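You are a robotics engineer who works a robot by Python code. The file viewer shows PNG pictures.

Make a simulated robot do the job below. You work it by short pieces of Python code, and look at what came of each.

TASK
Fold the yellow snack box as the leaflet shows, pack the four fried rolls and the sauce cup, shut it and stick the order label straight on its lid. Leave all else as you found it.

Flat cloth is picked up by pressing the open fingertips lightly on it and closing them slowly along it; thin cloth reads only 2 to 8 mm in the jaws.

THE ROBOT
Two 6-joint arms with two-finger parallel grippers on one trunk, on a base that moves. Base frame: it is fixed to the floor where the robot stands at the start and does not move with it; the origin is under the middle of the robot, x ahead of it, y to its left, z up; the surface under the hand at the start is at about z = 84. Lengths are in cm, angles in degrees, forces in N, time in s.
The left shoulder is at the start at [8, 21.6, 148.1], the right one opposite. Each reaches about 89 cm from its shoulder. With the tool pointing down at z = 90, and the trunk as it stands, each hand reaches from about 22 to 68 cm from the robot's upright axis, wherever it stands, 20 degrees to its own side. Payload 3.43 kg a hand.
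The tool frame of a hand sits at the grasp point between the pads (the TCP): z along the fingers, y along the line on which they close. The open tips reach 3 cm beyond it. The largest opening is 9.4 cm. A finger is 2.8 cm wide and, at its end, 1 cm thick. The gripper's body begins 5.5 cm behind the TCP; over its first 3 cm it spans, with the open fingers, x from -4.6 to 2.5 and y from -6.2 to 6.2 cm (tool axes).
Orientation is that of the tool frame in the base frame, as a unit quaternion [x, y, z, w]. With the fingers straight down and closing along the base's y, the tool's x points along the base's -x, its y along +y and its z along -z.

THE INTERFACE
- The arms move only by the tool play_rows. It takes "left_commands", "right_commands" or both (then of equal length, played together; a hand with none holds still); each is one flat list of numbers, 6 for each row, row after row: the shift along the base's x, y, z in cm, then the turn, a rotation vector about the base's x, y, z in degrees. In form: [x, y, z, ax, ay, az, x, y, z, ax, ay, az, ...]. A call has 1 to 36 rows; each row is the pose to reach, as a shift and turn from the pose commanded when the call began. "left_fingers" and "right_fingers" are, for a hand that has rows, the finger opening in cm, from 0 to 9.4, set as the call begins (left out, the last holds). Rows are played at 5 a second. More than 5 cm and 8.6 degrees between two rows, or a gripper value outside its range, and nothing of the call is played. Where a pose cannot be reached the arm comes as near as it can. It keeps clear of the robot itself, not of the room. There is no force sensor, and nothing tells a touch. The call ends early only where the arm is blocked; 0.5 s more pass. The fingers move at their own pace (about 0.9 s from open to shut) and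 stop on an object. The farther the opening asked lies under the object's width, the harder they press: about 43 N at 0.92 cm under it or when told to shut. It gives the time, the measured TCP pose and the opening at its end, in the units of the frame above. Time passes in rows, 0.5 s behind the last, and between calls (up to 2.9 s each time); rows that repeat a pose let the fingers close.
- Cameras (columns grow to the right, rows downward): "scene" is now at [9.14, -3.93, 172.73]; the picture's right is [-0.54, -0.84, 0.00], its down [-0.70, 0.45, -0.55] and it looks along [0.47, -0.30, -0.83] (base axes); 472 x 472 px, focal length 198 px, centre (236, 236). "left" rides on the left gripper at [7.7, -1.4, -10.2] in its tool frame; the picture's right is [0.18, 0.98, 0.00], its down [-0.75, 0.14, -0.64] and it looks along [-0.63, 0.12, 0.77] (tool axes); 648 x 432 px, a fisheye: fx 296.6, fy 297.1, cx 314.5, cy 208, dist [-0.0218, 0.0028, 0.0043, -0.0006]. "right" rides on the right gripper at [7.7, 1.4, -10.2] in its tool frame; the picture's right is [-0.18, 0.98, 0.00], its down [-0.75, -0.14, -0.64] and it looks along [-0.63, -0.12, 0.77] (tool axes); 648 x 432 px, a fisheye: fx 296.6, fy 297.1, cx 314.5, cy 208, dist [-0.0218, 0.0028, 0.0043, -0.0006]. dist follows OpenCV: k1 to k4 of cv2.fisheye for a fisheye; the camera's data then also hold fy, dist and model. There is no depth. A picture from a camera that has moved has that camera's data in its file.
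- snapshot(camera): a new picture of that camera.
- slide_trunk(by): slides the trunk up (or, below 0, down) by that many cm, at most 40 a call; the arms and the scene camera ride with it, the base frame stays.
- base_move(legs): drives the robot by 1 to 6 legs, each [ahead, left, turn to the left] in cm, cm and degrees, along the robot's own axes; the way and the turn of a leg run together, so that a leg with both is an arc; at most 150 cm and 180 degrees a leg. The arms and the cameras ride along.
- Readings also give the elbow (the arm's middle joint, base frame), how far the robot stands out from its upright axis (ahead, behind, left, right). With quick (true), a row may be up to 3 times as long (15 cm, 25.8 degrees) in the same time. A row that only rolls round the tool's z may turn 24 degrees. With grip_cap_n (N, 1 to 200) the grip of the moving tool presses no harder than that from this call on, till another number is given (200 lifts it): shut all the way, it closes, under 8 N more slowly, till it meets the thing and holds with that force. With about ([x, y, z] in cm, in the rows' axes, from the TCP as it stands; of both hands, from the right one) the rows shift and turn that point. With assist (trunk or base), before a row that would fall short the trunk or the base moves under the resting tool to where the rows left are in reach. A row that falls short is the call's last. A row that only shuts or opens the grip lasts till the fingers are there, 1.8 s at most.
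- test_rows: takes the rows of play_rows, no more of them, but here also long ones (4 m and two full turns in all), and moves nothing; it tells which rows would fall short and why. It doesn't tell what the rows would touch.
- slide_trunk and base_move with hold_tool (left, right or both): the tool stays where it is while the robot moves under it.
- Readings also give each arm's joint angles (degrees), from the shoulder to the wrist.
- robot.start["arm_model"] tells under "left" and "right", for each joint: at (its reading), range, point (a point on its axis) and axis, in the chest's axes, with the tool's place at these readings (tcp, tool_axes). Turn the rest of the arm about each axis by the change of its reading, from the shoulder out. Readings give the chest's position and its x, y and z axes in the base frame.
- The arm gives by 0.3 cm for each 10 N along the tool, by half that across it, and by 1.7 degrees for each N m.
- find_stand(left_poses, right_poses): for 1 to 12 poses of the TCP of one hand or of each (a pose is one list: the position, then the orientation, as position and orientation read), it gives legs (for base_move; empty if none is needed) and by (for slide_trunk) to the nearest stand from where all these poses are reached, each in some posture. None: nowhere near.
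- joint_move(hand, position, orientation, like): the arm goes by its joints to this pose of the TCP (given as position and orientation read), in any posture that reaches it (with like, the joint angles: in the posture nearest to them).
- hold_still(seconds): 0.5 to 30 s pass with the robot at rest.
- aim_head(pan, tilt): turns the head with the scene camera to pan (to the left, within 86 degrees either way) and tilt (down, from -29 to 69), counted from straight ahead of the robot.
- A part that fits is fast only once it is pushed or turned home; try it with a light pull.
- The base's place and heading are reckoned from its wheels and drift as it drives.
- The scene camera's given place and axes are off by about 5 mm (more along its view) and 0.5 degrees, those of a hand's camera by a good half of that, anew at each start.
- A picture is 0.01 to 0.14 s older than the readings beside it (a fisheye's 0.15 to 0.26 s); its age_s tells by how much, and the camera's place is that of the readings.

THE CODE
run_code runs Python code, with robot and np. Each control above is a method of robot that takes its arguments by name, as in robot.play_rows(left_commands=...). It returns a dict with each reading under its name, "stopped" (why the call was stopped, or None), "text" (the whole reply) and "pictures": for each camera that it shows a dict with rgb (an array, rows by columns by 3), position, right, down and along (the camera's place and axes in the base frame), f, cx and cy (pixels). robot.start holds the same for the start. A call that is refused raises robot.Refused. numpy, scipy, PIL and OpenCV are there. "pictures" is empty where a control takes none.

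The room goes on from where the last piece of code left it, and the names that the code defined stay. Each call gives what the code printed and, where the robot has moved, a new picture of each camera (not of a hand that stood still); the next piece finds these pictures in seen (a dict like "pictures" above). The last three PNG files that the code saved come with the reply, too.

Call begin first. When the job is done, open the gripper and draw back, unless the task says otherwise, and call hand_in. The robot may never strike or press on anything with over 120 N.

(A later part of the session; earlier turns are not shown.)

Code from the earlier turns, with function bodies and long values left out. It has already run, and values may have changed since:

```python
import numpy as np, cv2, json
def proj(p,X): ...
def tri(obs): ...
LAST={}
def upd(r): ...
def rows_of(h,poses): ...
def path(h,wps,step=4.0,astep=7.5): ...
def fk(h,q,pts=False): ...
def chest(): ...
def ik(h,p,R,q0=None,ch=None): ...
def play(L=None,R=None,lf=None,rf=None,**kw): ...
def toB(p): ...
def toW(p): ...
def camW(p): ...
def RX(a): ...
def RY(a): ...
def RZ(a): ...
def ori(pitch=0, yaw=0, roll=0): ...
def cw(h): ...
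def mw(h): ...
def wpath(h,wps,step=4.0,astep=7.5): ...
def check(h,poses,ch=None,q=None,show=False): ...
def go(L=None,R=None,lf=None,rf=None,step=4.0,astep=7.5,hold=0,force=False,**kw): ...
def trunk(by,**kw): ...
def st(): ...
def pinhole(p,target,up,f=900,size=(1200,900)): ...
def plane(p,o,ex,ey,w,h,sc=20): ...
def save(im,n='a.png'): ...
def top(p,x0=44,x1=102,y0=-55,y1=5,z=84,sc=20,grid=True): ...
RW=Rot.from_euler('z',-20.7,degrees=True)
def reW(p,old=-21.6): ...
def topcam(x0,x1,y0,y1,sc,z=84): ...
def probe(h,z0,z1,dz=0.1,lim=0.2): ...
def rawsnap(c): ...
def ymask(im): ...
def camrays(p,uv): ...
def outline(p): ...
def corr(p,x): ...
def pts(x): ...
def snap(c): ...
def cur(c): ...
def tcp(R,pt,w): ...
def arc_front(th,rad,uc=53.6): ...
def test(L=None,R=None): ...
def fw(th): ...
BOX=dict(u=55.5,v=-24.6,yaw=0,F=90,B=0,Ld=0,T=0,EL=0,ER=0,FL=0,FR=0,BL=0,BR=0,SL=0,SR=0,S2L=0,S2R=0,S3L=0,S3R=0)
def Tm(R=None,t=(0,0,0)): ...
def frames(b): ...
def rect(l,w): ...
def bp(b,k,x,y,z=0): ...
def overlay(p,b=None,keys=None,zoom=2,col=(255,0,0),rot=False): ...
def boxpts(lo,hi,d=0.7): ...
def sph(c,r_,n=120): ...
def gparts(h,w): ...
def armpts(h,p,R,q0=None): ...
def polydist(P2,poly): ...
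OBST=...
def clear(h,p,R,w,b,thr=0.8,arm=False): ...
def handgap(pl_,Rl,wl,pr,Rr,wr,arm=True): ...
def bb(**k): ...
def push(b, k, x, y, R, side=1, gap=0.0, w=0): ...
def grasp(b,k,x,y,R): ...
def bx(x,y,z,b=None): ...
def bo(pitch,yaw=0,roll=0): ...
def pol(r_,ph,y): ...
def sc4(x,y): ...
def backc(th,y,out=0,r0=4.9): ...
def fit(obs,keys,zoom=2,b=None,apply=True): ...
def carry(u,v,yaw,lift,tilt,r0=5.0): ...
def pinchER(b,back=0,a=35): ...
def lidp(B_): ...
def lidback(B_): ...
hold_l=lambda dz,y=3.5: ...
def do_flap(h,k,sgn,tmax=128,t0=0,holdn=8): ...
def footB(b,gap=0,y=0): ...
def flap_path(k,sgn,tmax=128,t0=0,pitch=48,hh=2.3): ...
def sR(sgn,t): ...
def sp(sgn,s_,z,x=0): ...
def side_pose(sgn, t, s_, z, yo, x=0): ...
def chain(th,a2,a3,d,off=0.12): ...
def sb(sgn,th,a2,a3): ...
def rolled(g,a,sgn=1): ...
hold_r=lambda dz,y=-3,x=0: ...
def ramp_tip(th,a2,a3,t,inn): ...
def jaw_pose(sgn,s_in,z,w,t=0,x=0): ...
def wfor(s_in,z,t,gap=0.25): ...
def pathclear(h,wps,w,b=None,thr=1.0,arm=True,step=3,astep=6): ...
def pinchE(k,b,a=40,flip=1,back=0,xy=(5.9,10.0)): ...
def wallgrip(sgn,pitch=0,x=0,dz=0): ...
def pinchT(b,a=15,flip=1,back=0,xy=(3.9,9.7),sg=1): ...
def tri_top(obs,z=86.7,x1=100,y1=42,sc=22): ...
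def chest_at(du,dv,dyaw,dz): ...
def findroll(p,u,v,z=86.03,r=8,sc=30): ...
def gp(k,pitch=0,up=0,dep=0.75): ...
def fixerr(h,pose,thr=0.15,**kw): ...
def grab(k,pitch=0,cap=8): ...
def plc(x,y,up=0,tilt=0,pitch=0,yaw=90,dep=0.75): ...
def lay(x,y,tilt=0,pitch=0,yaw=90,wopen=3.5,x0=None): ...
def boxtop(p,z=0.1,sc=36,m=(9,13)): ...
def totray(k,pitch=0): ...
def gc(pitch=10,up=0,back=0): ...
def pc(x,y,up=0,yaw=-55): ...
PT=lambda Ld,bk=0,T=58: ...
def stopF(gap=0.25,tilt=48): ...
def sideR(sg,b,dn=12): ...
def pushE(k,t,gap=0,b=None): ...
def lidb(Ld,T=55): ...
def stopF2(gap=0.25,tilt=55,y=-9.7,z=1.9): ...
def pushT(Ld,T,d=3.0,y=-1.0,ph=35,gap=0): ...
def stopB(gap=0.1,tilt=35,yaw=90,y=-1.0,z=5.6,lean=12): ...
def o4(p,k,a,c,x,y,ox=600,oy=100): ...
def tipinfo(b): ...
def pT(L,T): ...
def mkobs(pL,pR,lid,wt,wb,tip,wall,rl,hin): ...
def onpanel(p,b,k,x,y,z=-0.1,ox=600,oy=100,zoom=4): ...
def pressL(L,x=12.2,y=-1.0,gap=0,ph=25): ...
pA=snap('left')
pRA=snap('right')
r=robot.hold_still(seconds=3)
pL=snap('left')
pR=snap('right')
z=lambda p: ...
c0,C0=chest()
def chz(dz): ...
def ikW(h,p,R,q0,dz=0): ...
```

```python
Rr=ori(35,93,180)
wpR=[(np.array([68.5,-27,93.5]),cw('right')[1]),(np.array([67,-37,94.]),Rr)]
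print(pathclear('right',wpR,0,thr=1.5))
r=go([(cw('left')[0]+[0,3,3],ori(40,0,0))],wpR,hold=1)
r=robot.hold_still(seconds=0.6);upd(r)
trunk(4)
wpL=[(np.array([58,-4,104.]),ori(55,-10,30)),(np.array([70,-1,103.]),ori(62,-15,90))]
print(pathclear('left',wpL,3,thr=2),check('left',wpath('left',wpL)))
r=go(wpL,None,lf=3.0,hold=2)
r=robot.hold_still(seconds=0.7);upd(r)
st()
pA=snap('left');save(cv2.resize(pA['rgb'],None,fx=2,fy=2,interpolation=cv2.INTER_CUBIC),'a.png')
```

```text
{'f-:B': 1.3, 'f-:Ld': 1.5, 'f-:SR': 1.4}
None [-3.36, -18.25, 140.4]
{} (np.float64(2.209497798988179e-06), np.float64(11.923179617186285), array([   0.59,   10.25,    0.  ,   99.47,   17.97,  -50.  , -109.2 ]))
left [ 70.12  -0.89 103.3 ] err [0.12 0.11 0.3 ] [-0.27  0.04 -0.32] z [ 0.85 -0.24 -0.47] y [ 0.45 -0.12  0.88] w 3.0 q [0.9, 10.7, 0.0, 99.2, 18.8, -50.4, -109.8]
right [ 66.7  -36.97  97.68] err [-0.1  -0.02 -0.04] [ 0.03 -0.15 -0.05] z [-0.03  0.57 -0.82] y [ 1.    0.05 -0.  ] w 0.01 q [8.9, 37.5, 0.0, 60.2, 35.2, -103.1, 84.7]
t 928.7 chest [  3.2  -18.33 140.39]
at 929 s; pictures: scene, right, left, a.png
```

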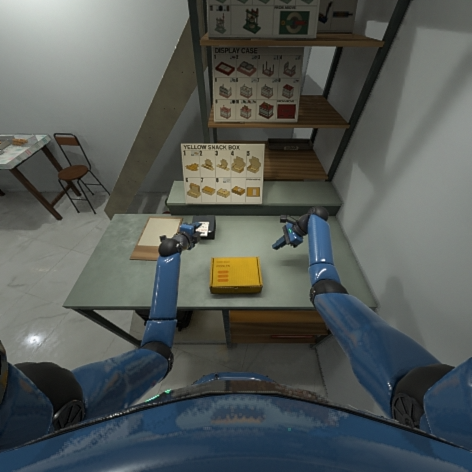

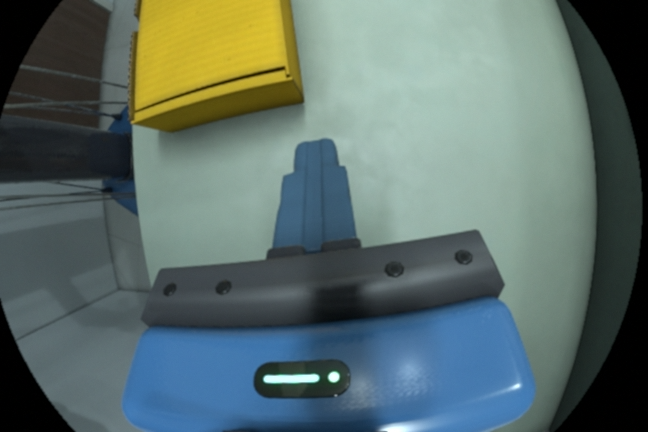

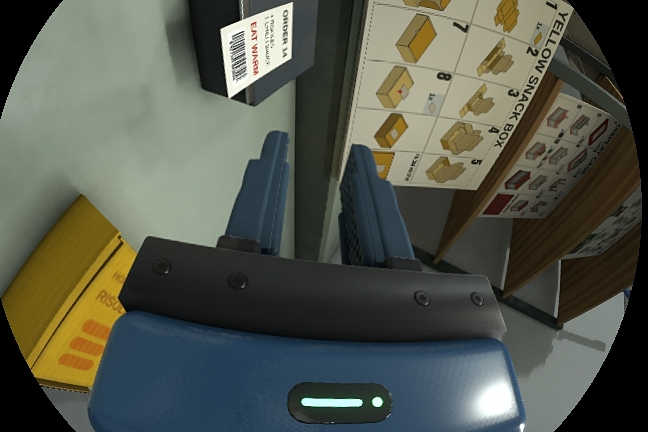

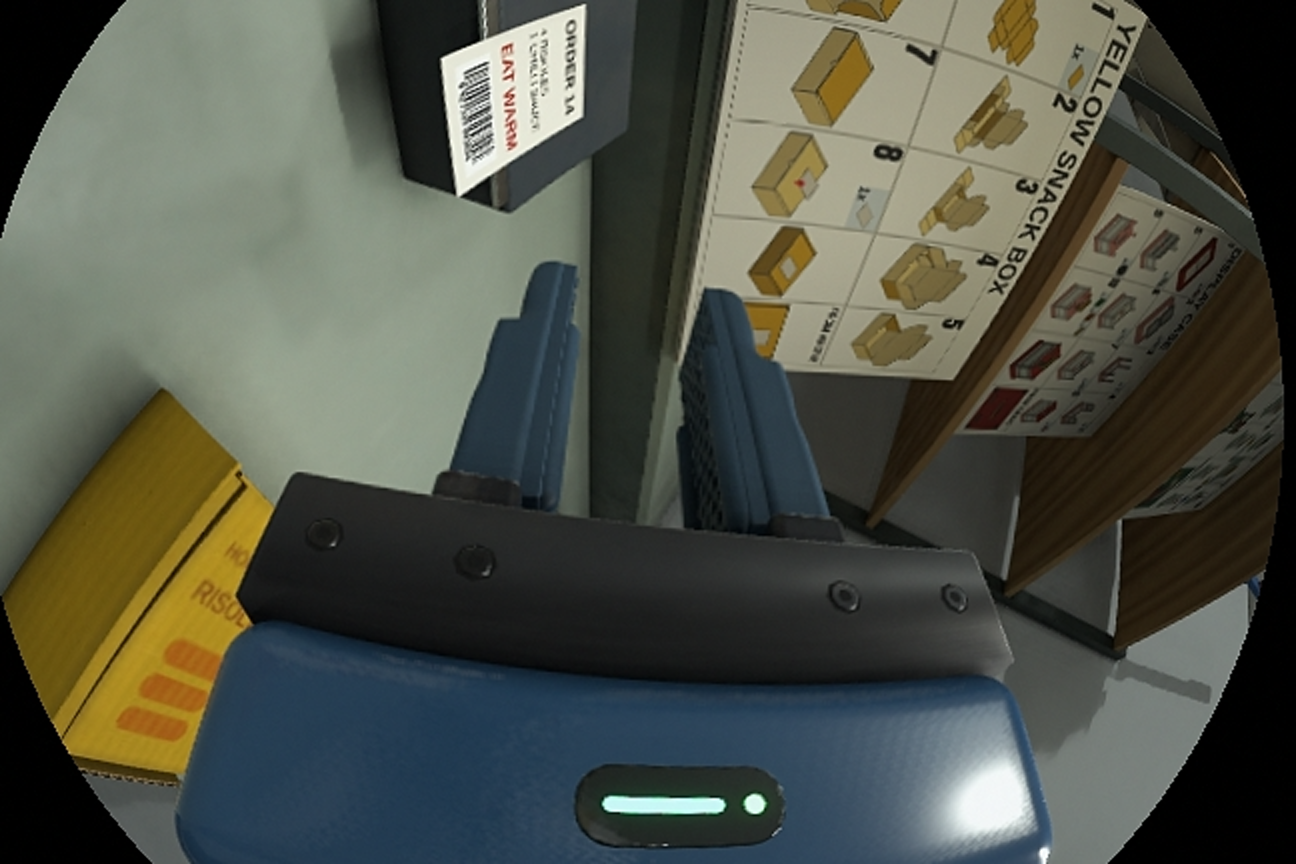

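```python
wpL=[(np.array([71,4,98.]),ori(78,-22,90))]
print(pathclear('left',wpL,3,thr=2),check('left',wpath('left',wpL)))
r=go(wpL,None,hold=2)
r=robot.hold_still(seconds=0.7);upd(r)
st()
pB=snap('left')
z4=lambda p,x0,y0,w,h:cv2.resize(p['rgb'],None,fx=4,fy=4,interpolation=cv2.INTER_CUBIC)[y0:y0+h,x0:x0+w]
save(z4(pA,700,0,700,500),'a.png');save(z4(pB,700,0,900,800),'b.png')
```

```text
{} (np.float64(5.903338516610217e-07), np.float64(21.342520679179557), array([  11.43,   10.49,    0.  ,   80.44,   67.64,  -35.56, -160.97]))
left [70.94  4.19 98.  ] err [-0.06  0.19  0.  ] [-0.02 -0.04 -0.11] z [ 0.91 -0.37 -0.21] y [ 0.19 -0.08  0.98] w 3.0 q [11.6, 10.4, 0.0, 80.5, 68.0, -35.8, -161.4]
right [ 66.71 -36.98  97.68] err [-0.1  -0.03 -0.04] [ 0.03 -0.15 -0.05] z [-0.03  0.57 -0.82] y [ 1.    0.05 -0.  ] w 0.01 q [8.9, 37.5, 0.0, 60.2, 35.2, -103.1, 84.7]
t 930.6 chest [  3.2  -18.33 140.39]
at 931 s; pictures: scene, left, a.png, b.png
```

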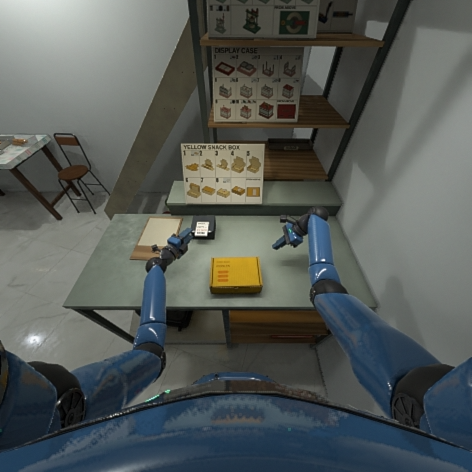

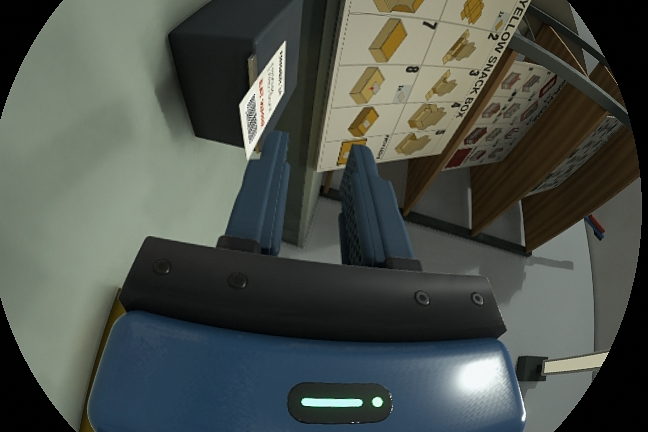

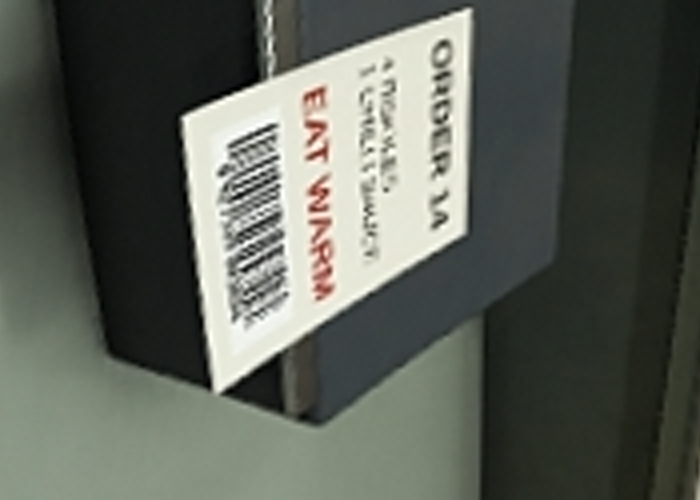

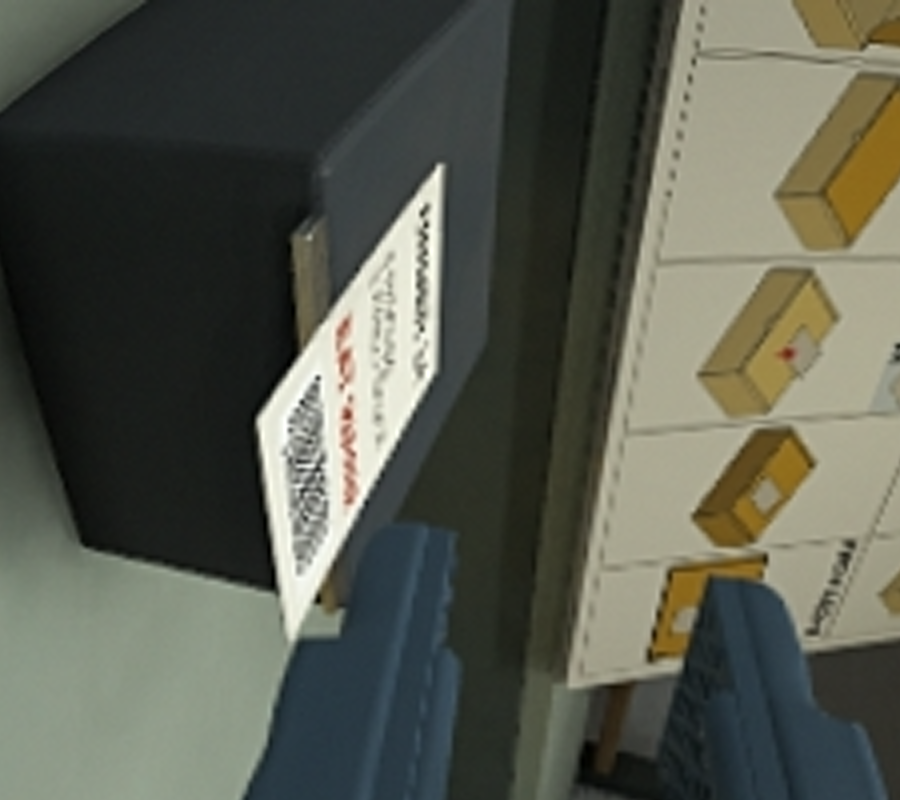

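```python
def c4(x,y,ox=700,oy=0): return ((x+ox+.5)/4-.5,(y+oy+.5)/4-.5)
A_={'FL':(180,115),'FR':(216,395),'BR':(467,235),'BL':(472,8),'barR':(285,415),'prBot':(110,355)}
B_={'FL':(256,418),'FR':(290,642),'BR':(438,370),'BL':(444,162),'barR':(322,610),'prBot':(82,546)}
LB={}
for k in A_:
    X,res=tri([(pA,*c4(*A_[k])),(pB,*c4(*B_[k]))]);LB[k]=X;print(k,X.round(2),res)
for a,b_ in(('FL','FR'),('BL','BR'),('FL','BL'),('FR','BR')):
    d=LB[b_]-LB[a];print(a,b_,np.linalg.norm(d).round(2),np.degrees(np.arctan2(d[1],d[0])).round(1),np.degrees(np.arcsin(d[2]/np.linalg.norm(d))).round(1))
zl=np.mean([LB[k][2] for k in('FL','FR','BR','BL')])
save(top(pA,72,92,-8,9,zl,50),'a.png')
```

```text
FL [76.84  2.33 91.58] [array([ 0.7, -0.5]), array([-0.7,  0.6])]
FR [76.93 -3.76 91.52] [array([ 0.9, -0.6]), array([-0.7,  0.8])]
BR [85.93 -3.88 91.57] [array([ 0.5, -0.3]), array([-0.5,  0.4])]
BL [85.77  2.23 91.64] [array([ 0.3, -0.2]), array([-0.3,  0.2])]
barR [79.38 -5.86 91.05] [array([ 0.9, -0.6]), array([-0.7,  0.8])]
prBot [80.12 -6.53 84.15] [array([ 0.3, -0.2]), array([-0.3,  0.3])]
FL FR 6.09 -89.1 -0.5
BL BR 6.11 -88.5 -0.7
FL BL 8.93 -0.7 0.4
FR BR 9.0 -0.8 0.3
at 931 s; pictures: a.png
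```

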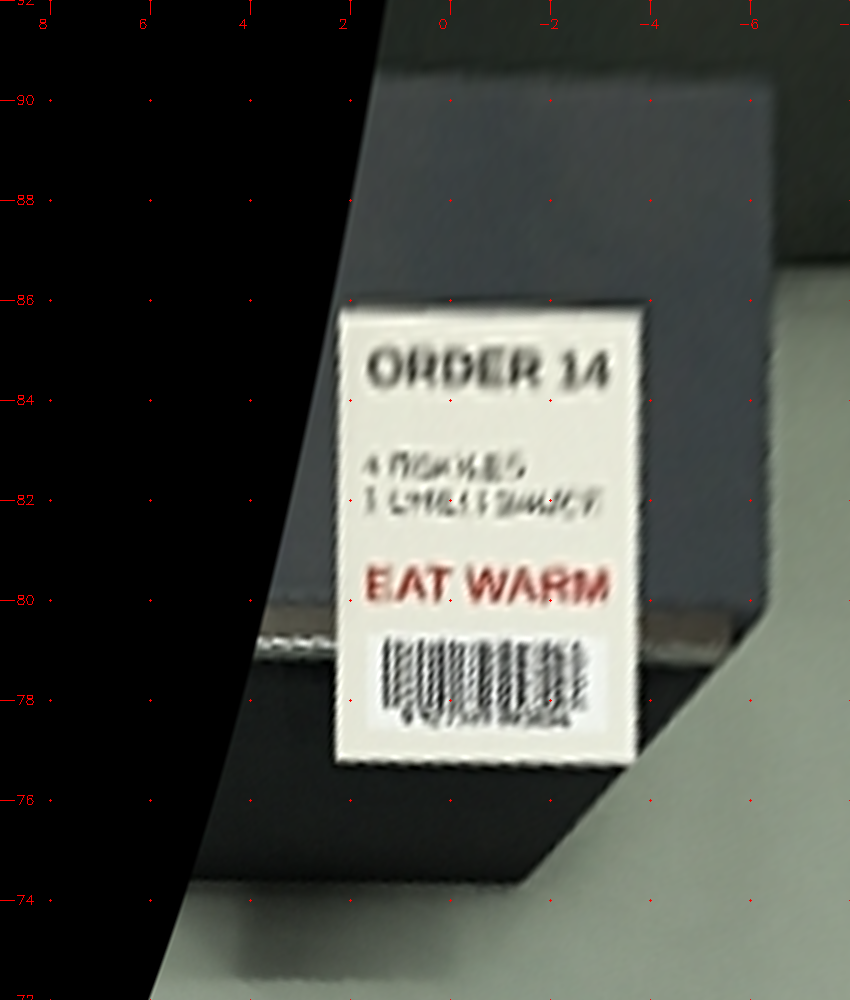

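```python
OBST['printer']=([79.3,-6.7,84],[91,5.3,91.45])
def pickL(back=0,dz=0,yaw=-30,tip=(78.25,-0.9,91.5)):
    R_=ori(90,yaw,-90);return (tcp(R_,[0,0,3+back],np.array(tip)+[0,0,dz]),R_)
wpL=[(np.array([68,6,103.]),ori(70,-25,90)),(np.array([68,6,103.]),ori(70,-28,0)),(np.array([68,6,103.]),ori(70,-30,-90)),pickL(5,3),pickL(4,0)]
print(pathclear('left',wpL,2,thr=2.5),check('left',wpath('left',wpL)))
print(pathclear('left',wpL+[pickL(0)],2,thr=2.5),check('left',wpath('left',wpL+[pickL(0)])))
test(wpL+[pickL(0)],None)
for ph in (80,):
    R_=RZ(3.5)*RY(10)*ori(90,-30,-90)
    p=tcp(R_,[0,0,3],bx(-4.35+1.4,-1.9,8.1));print(p.round(1),ikW('left',p,R_,[-20,0,0,80,0,-40,60]),clear('left',p,R_,0.05,BOX,2,True))
```

```text
{} (np.float64(4.240291584803876e-07), np.float64(23.129526034398374), array([ 12.6 ,  22.05,   0.  ,  43.1 , 114.61, -48.02, -34.41]))
{'f+:printer': 0.3, 'f-:printer': 1.1} (np.float64(4.240291584803876e-07), np.float64(23.129526034398374), array([  9.32,  32.81,   0.  ,  24.08, 123.76, -49.55, -45.86]))
every row is in reach
[ 51.9 -18.7  92.7] (array([-30., -14.,   0., 102., -23.,  -7., 118.]), np.float64(0.0)) {'f+:F': 0.7, 'f+:Ld': 0.3, 'f+:T': 0.8, 'f-:Ld': 1.3, 'body:F': 1.3}
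at 931 s; pictures: scene
```

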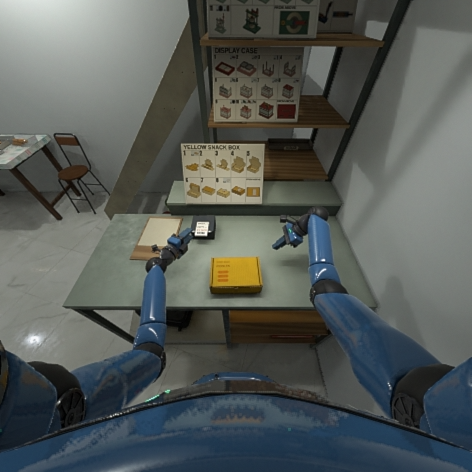

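```python
r=go([(np.array([68,6,106.]),ori(72,-25,90)),(np.array([68,6,106.]),ori(72,-28,0)),(np.array([68,6,106.]),ori(72,-30,-90))],None,lf=2.0,hold=1)
r=robot.hold_still(seconds=0.6);upd(r)
trunk(-6)
wpL=[pickL(5,4),pickL(3.5,0)]
print(pathclear('left',wpL,2,thr=2.5),check('left',wpath('left',wpL+[pickL(0)])))
r=go(wpL,None,step=2,astep=5,hold=2)
r=robot.hold_still(seconds=0.7);upd(r)
st()
pC=snap('left')
def dots(p,P,zoom=4,im=None,col=(255,0,0)):
    im=cv2.resize(p['rgb'],None,fx=zoom,fy=zoom,interpolation=cv2.INTER_CUBIC) if im is None else im
    for a,c in (proj(p,P)+.5)*zoom-.5: cv2.circle(im,(int(round(a)),int(round(c))),2,col,-1)
    return im
save(dots(pC,[LB[k] for k in LB])[0:1100,700:1900],'a.png')
```

```text
None [-3.61, -18.12, 134.68]
{} (np.float64(4.17123149240658e-07), np.float64(16.17487095199672), array([  9.16,  22.97,   0.  ,  53.03, 106.57, -41.13, -21.56]))
left [72.8   2.17 91.53] err [ 0.18 -0.18  0.03] [ 0.07  0.17 -0.05] z [ 0.87 -0.5  -0.  ] y [-0.  0. -1.] w 2.02 q [11.8, 17.2, 0.0, 62.3, 101.3, -42.8, -15.3]
right [ 66.79 -36.81  91.71] err [-0.1   0.11 -0.16] [0. 0. 0.] z [-0.03  0.57 -0.82] y [ 1.    0.05 -0.  ] w 0.01 q [8.9, 37.5, 0.0, 59.9, 35.1, -102.8, 84.5]
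t 941.1 chest [  3.05 -18.23 134.67]
at 941 s; pictures: scene, right, left, a.png
```

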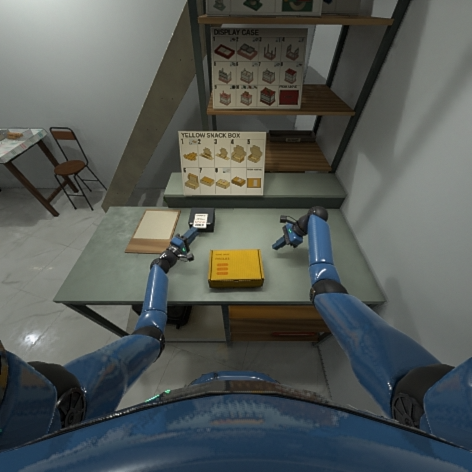

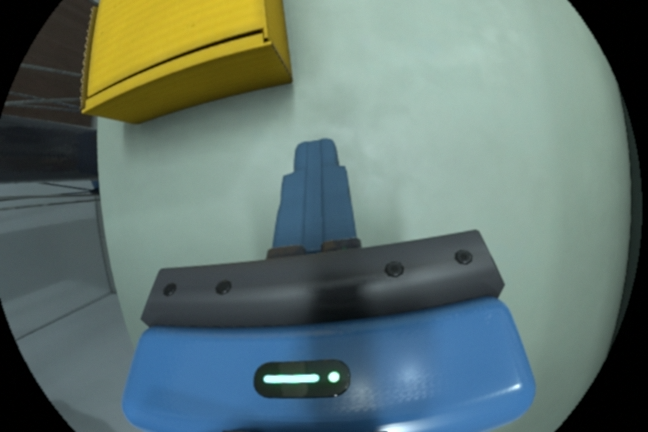

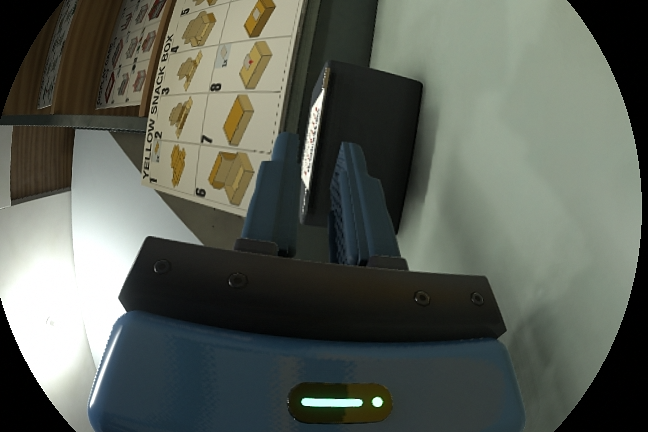

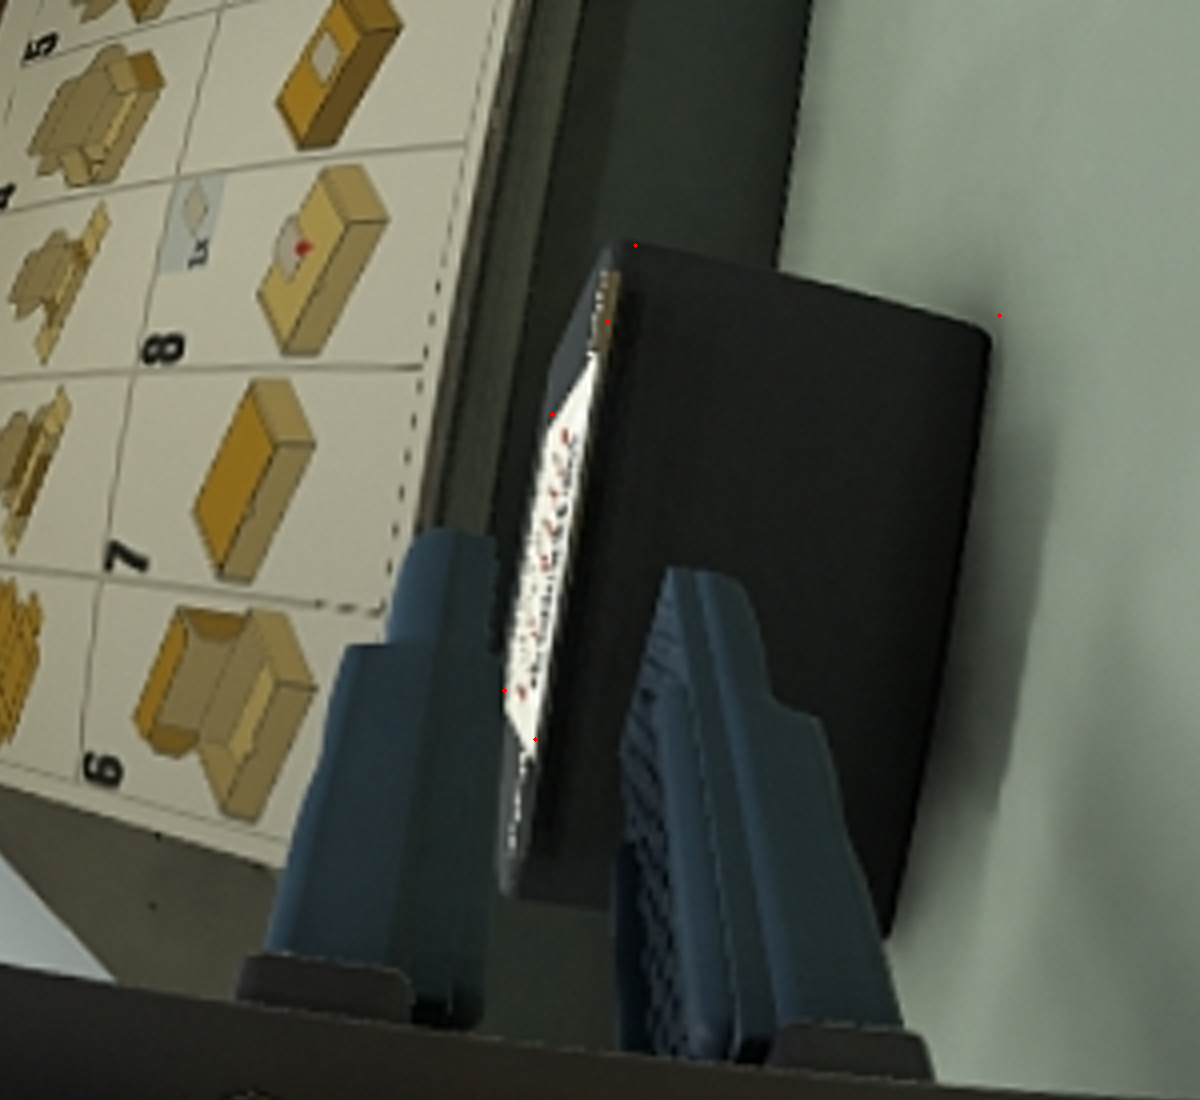

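```python
C_={'FL':(533,757),'FR':(591,353),'BR':(546,437),'BL':(503,708),'prBot':(992,337)}
for k in C_:
    X,res=tri([(pA,*c4(*A_[k])),(pB,*c4(*B_[k])),(pC,*c4(*C_[k]))]);LB[k]=X;print(k,X.round(2),res)
r=go([pickL(1.2,0,tip=(78.1,-0.75,91.55))],None,step=1,hold=2)
r=robot.hold_still(seconds=0.6);upd(r)
st()
pD=snap('left')
save(dots(pD,[LB[k] for k in LB])[0:1100,700:1900],'a.png')
```

```text
FL [76.71  2.48 91.65] [array([-0.2, -1.6]), array([-0.8,  0.5]), array([-0.9, -1.9])]
FR [76.64 -3.32 91.75] [array([-0.2, -2.7]), array([-0.1,  1. ]), array([-0.6, -2.7])]
BR [85.47 -3.45 91.75] [array([-0.5, -2.1]), array([-0.2,  0.3]), array([-0.9, -2.2])]
BL [85.45  2.45 91.73] [array([-0.7, -1.6]), array([-0.4, -0.1]), array([-1., -2.])]
prBot [79.81 -6.11 84.46] [array([-0.5, -1.6]), array([-0.1,  0.2]), array([-0.8, -2.2])]
left [74.38  1.1  91.6 ] err [-0.08 -0.25  0.05] [0.02 0.23 0.03] z [ 0.87 -0.5  -0.  ] y [-0.  0. -1.] w 2.02 q [10.2, 20.0, 0.0, 58.1, 103.4, -41.5, -17.7]
right [ 66.79 -36.81  91.7 ] err [-0.1   0.11 -0.17] [0. 0. 0.] z [-0.03  0.57 -0.82] y [ 1.    0.05 -0.  ] w 0.01 q [8.9, 37.5, 0.0, 59.9, 35.1, -102.8, 84.5]
t 942.8 chest [  3.05 -18.23 134.67]
at 943 s; pictures: scene, left, a.png
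```

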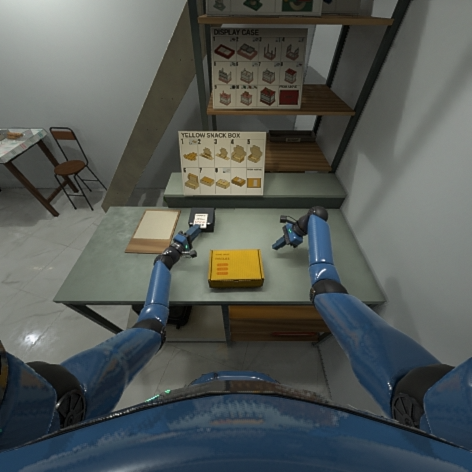

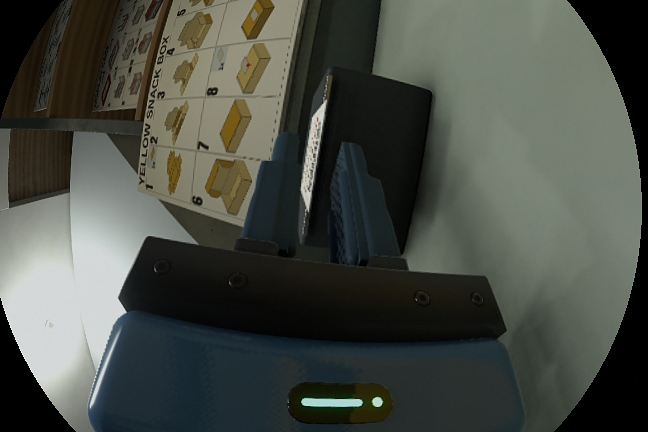

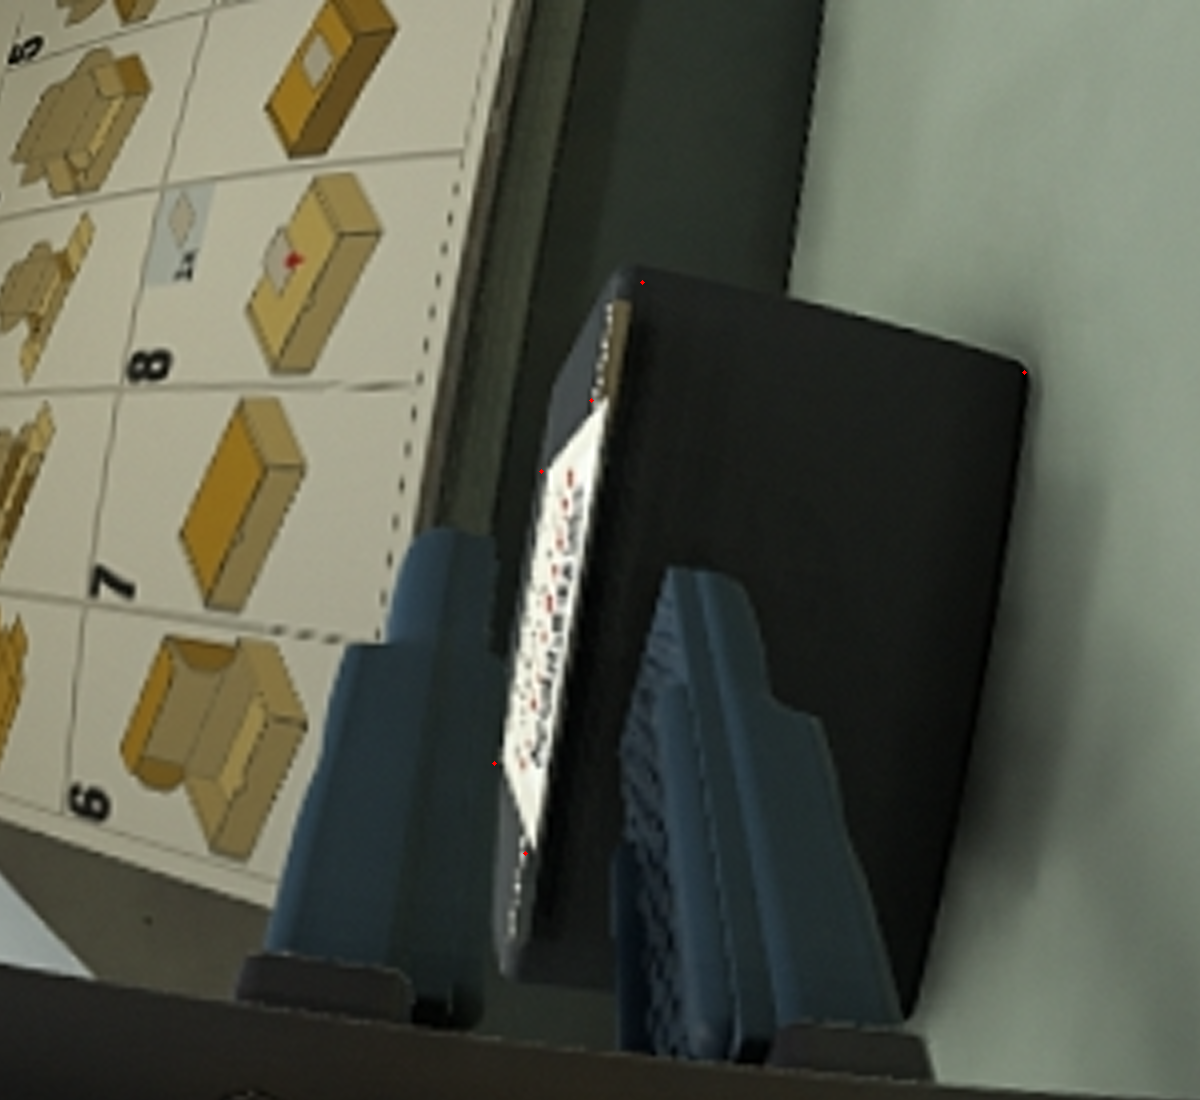

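```python
pk=pickL(0,0,tip=(78.2,-0.7,91.52))
r=go([pk],None,step=0.6,hold=3)
st()
r=go([pk],None,lf=0,hold=9,grip_cap_n=20)
st()
pE=snap('left')
save(dots(pE,[LB[k] for k in LB])[0:1100,700:1900],'a.png')
```

```text
left [75.63  0.82 91.54] err [0.03 0.02 0.02] [0.02 0.23 0.03] z [ 0.87 -0.5  -0.  ] y [-0.  0. -1.] w 2.02 q [9.5, 22.4, 0.0, 54.2, 105.4, -41.2, -20.3]
right [ 66.79 -36.81  91.7 ] err [-0.1   0.11 -0.17] [0. 0. 0.] z [-0.03  0.57 -0.82] y [ 1.    0.05 -0.  ] w 0.01 q [8.9, 37.5, 0.0, 59.9, 35.1, -102.8, 84.5]
t 944.1 chest [  3.05 -18.23 134.67]
left [75.64  0.82 91.58] err [0.04 0.02 0.06] [0.02 0.23 0.03] z [ 0.87 -0.5  -0.  ] y [-0.  0. -1.] w 0.02 q [9.5, 22.4, 0.0, 54.3, 105.3, -41.2, -20.1]
right [ 66.79 -36.81  91.7 ] err [-0.1   0.11 -0.17] [0. 0. 0.] z [-0.03  0.57 -0.82] y [ 1.    0.05 -0.  ] w 0.01 q [8.8, 37.5, 0.0, 59.9, 35.1, -102.8, 84.5]
t 951.1 chest [  3.05 -18.24 134.67]
at 951 s; pictures: scene, left, a.png
```

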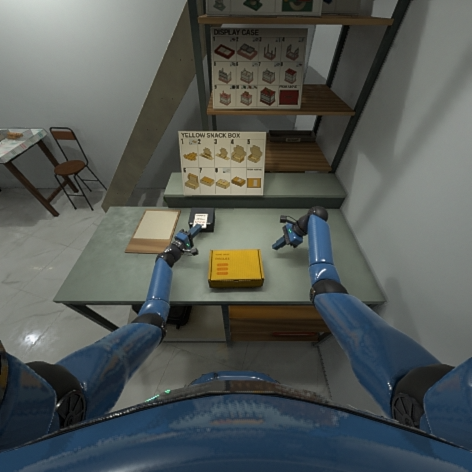

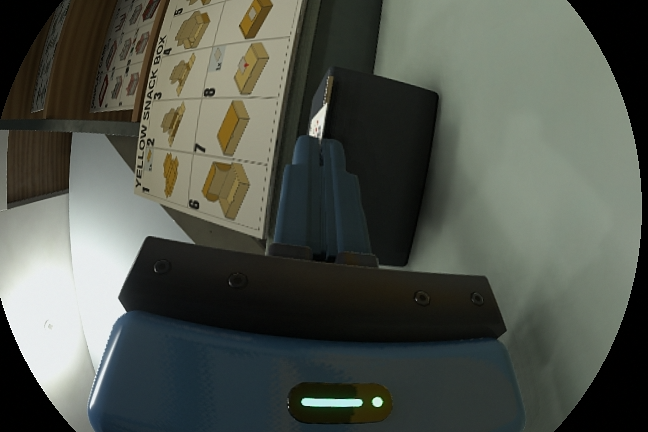

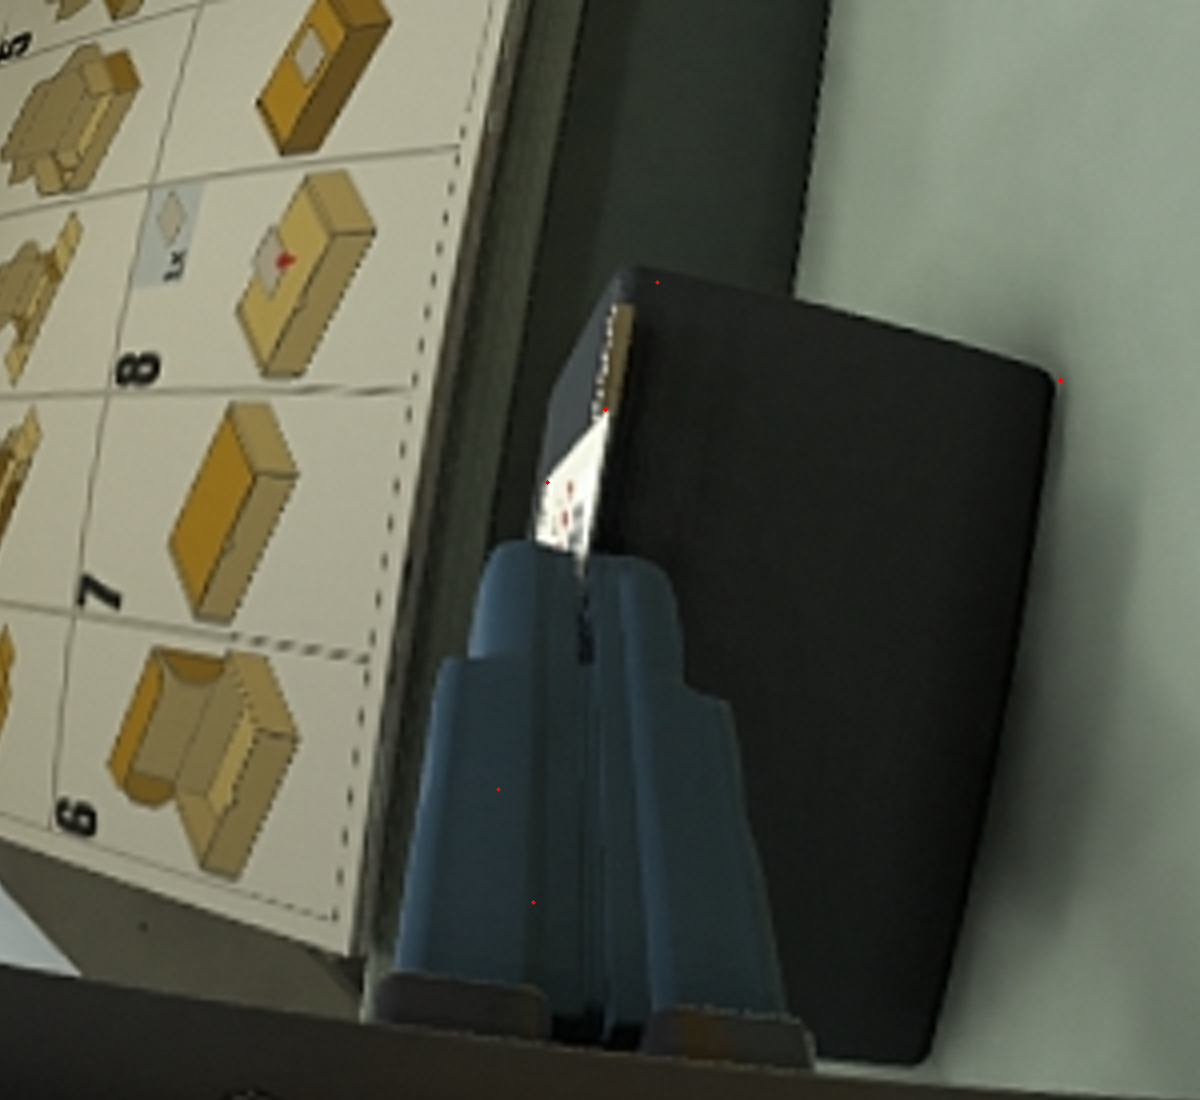

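```python
pg,Rg=mw('left')
LT={k:Rg.inv().apply(np.r_[LB[k][:2],pg[2]]-pg) for k in('FL','FR','BR','BL')}
p0,R0=cw('left')
r=go([(p0+[-1.5,0,0.3],R0)],None,step=0.25,hold=3)
st()
pF=snap('left');pm,Rm=mw('left')
im=dots(pF,[LB['prBot']],col=(0,255,0));im=dots(pF,[pm+Rm.apply(v) for v in LT.values()],im=im)
save(im[0:1100,700:1900],'a.png')
```

```text
left [74.11  0.54 91.85] err [ 0.01 -0.26  0.03] [-0.03  0.29 -0.05] z [ 0.87 -0.5  -0.  ] y [-0.01 -0.   -1.  ] w 0.02 q [9.5, 18.9, 0.0, 60.3, 102.5, -40.6, -16.4]
right [ 66.8 -36.8  91.7] err [-0.09  0.12 -0.17] [0. 0. 0.] z [-0.03  0.57 -0.82] y [ 1.    0.05 -0.  ] w 0.01 q [8.8, 37.5, 0.0, 59.9, 35.1, -102.8, 84.5]
t 953.2 chest [  3.06 -18.23 134.67]
at 953 s; pictures: scene, left, a.png
```

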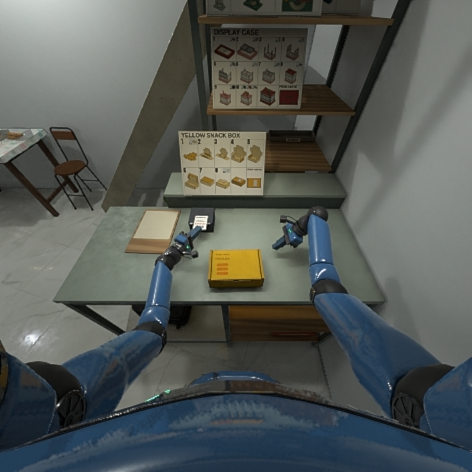

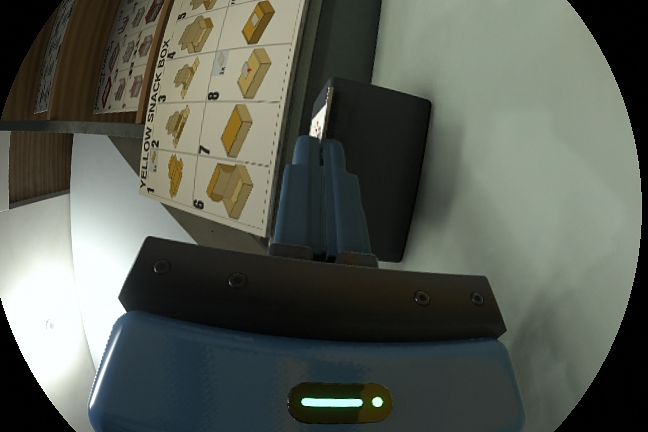

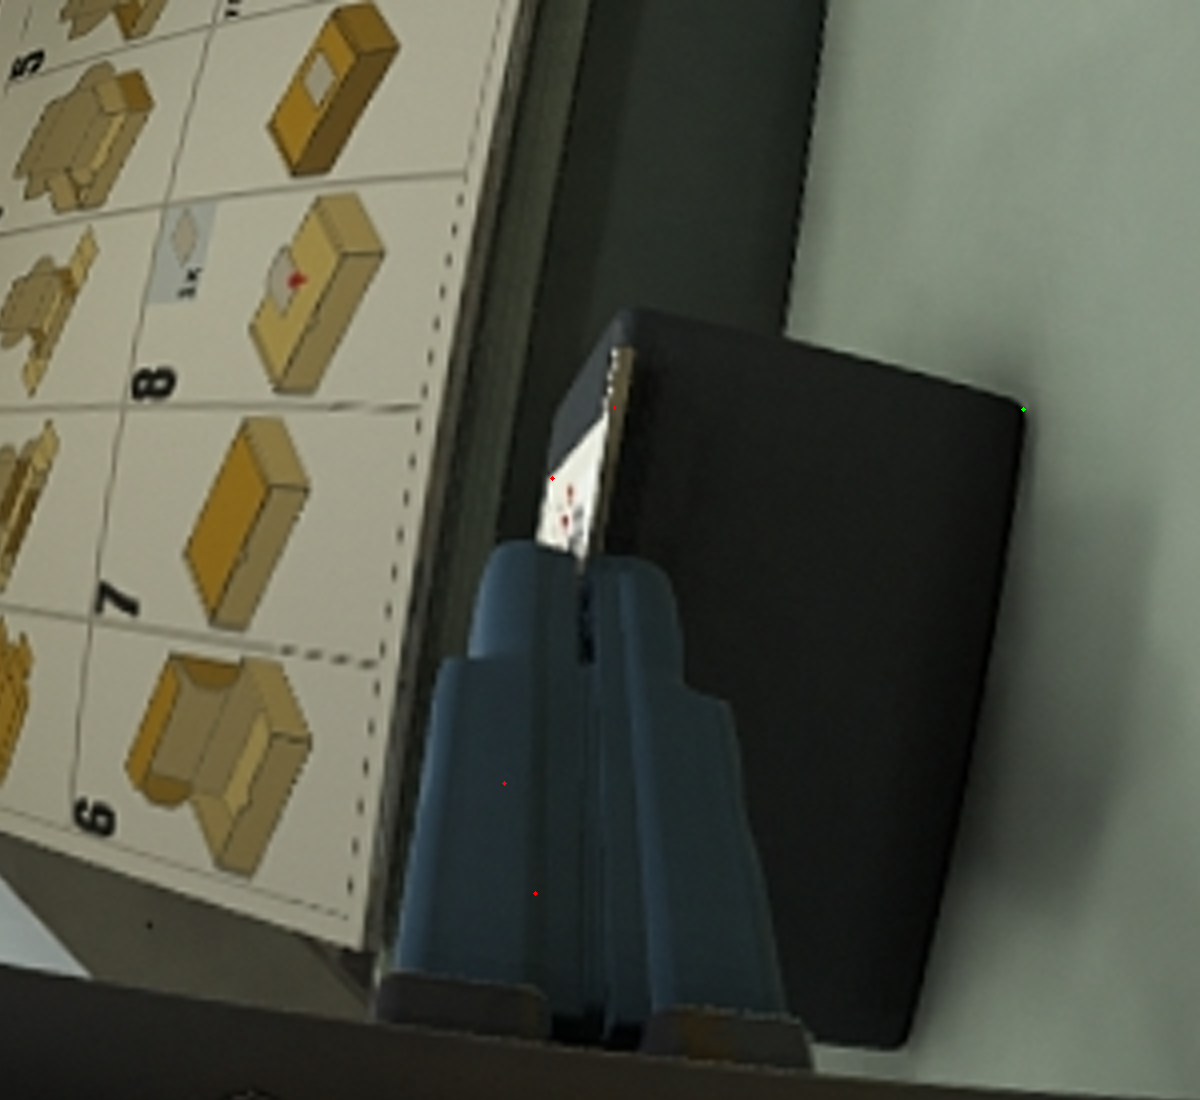

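```python
p0,R0=cw('left')
r=go([(p0+[-3,0,1.2],R0),(p0+[-8,0,4],R0),(p0+[-11,0,8],R0)],None,step=1.0,hold=3)
st()
pF=snap('left');pm,Rm=mw('left');ps=snap('scene')
im=dots(pF,[pm+Rm.apply(v) for v in LT.values()])
save(im[0:1100,700:1900],'a.png')
save(dots(ps,[pm+Rm.apply(v) for v in LT.values()],zoom=6)[1100:1800,900:1900],'b.png')
```

```text
left [63.28  0.78 99.81] err [ 0.18 -0.02 -0.01] [-0.03  0.29 -0.05] z [ 0.87 -0.5  -0.  ] y [-0.01 -0.   -1.  ] w 0.02 q [12.7, -0.8, 0.0, 100.2, 79.5, -43.5, 14.2]
right [ 66.8 -36.8  91.7] err [-0.09  0.12 -0.17] [0. 0. 0.] z [-0.03  0.57 -0.82] y [ 1.    0.05 -0.  ] w 0.01 q [8.8, 37.5, 0.0, 59.9, 35.1, -102.8, 84.5]
t 956.9 chest [  3.06 -18.23 134.67]
at 957 s; pictures: scene, left, a.png, b.png
```

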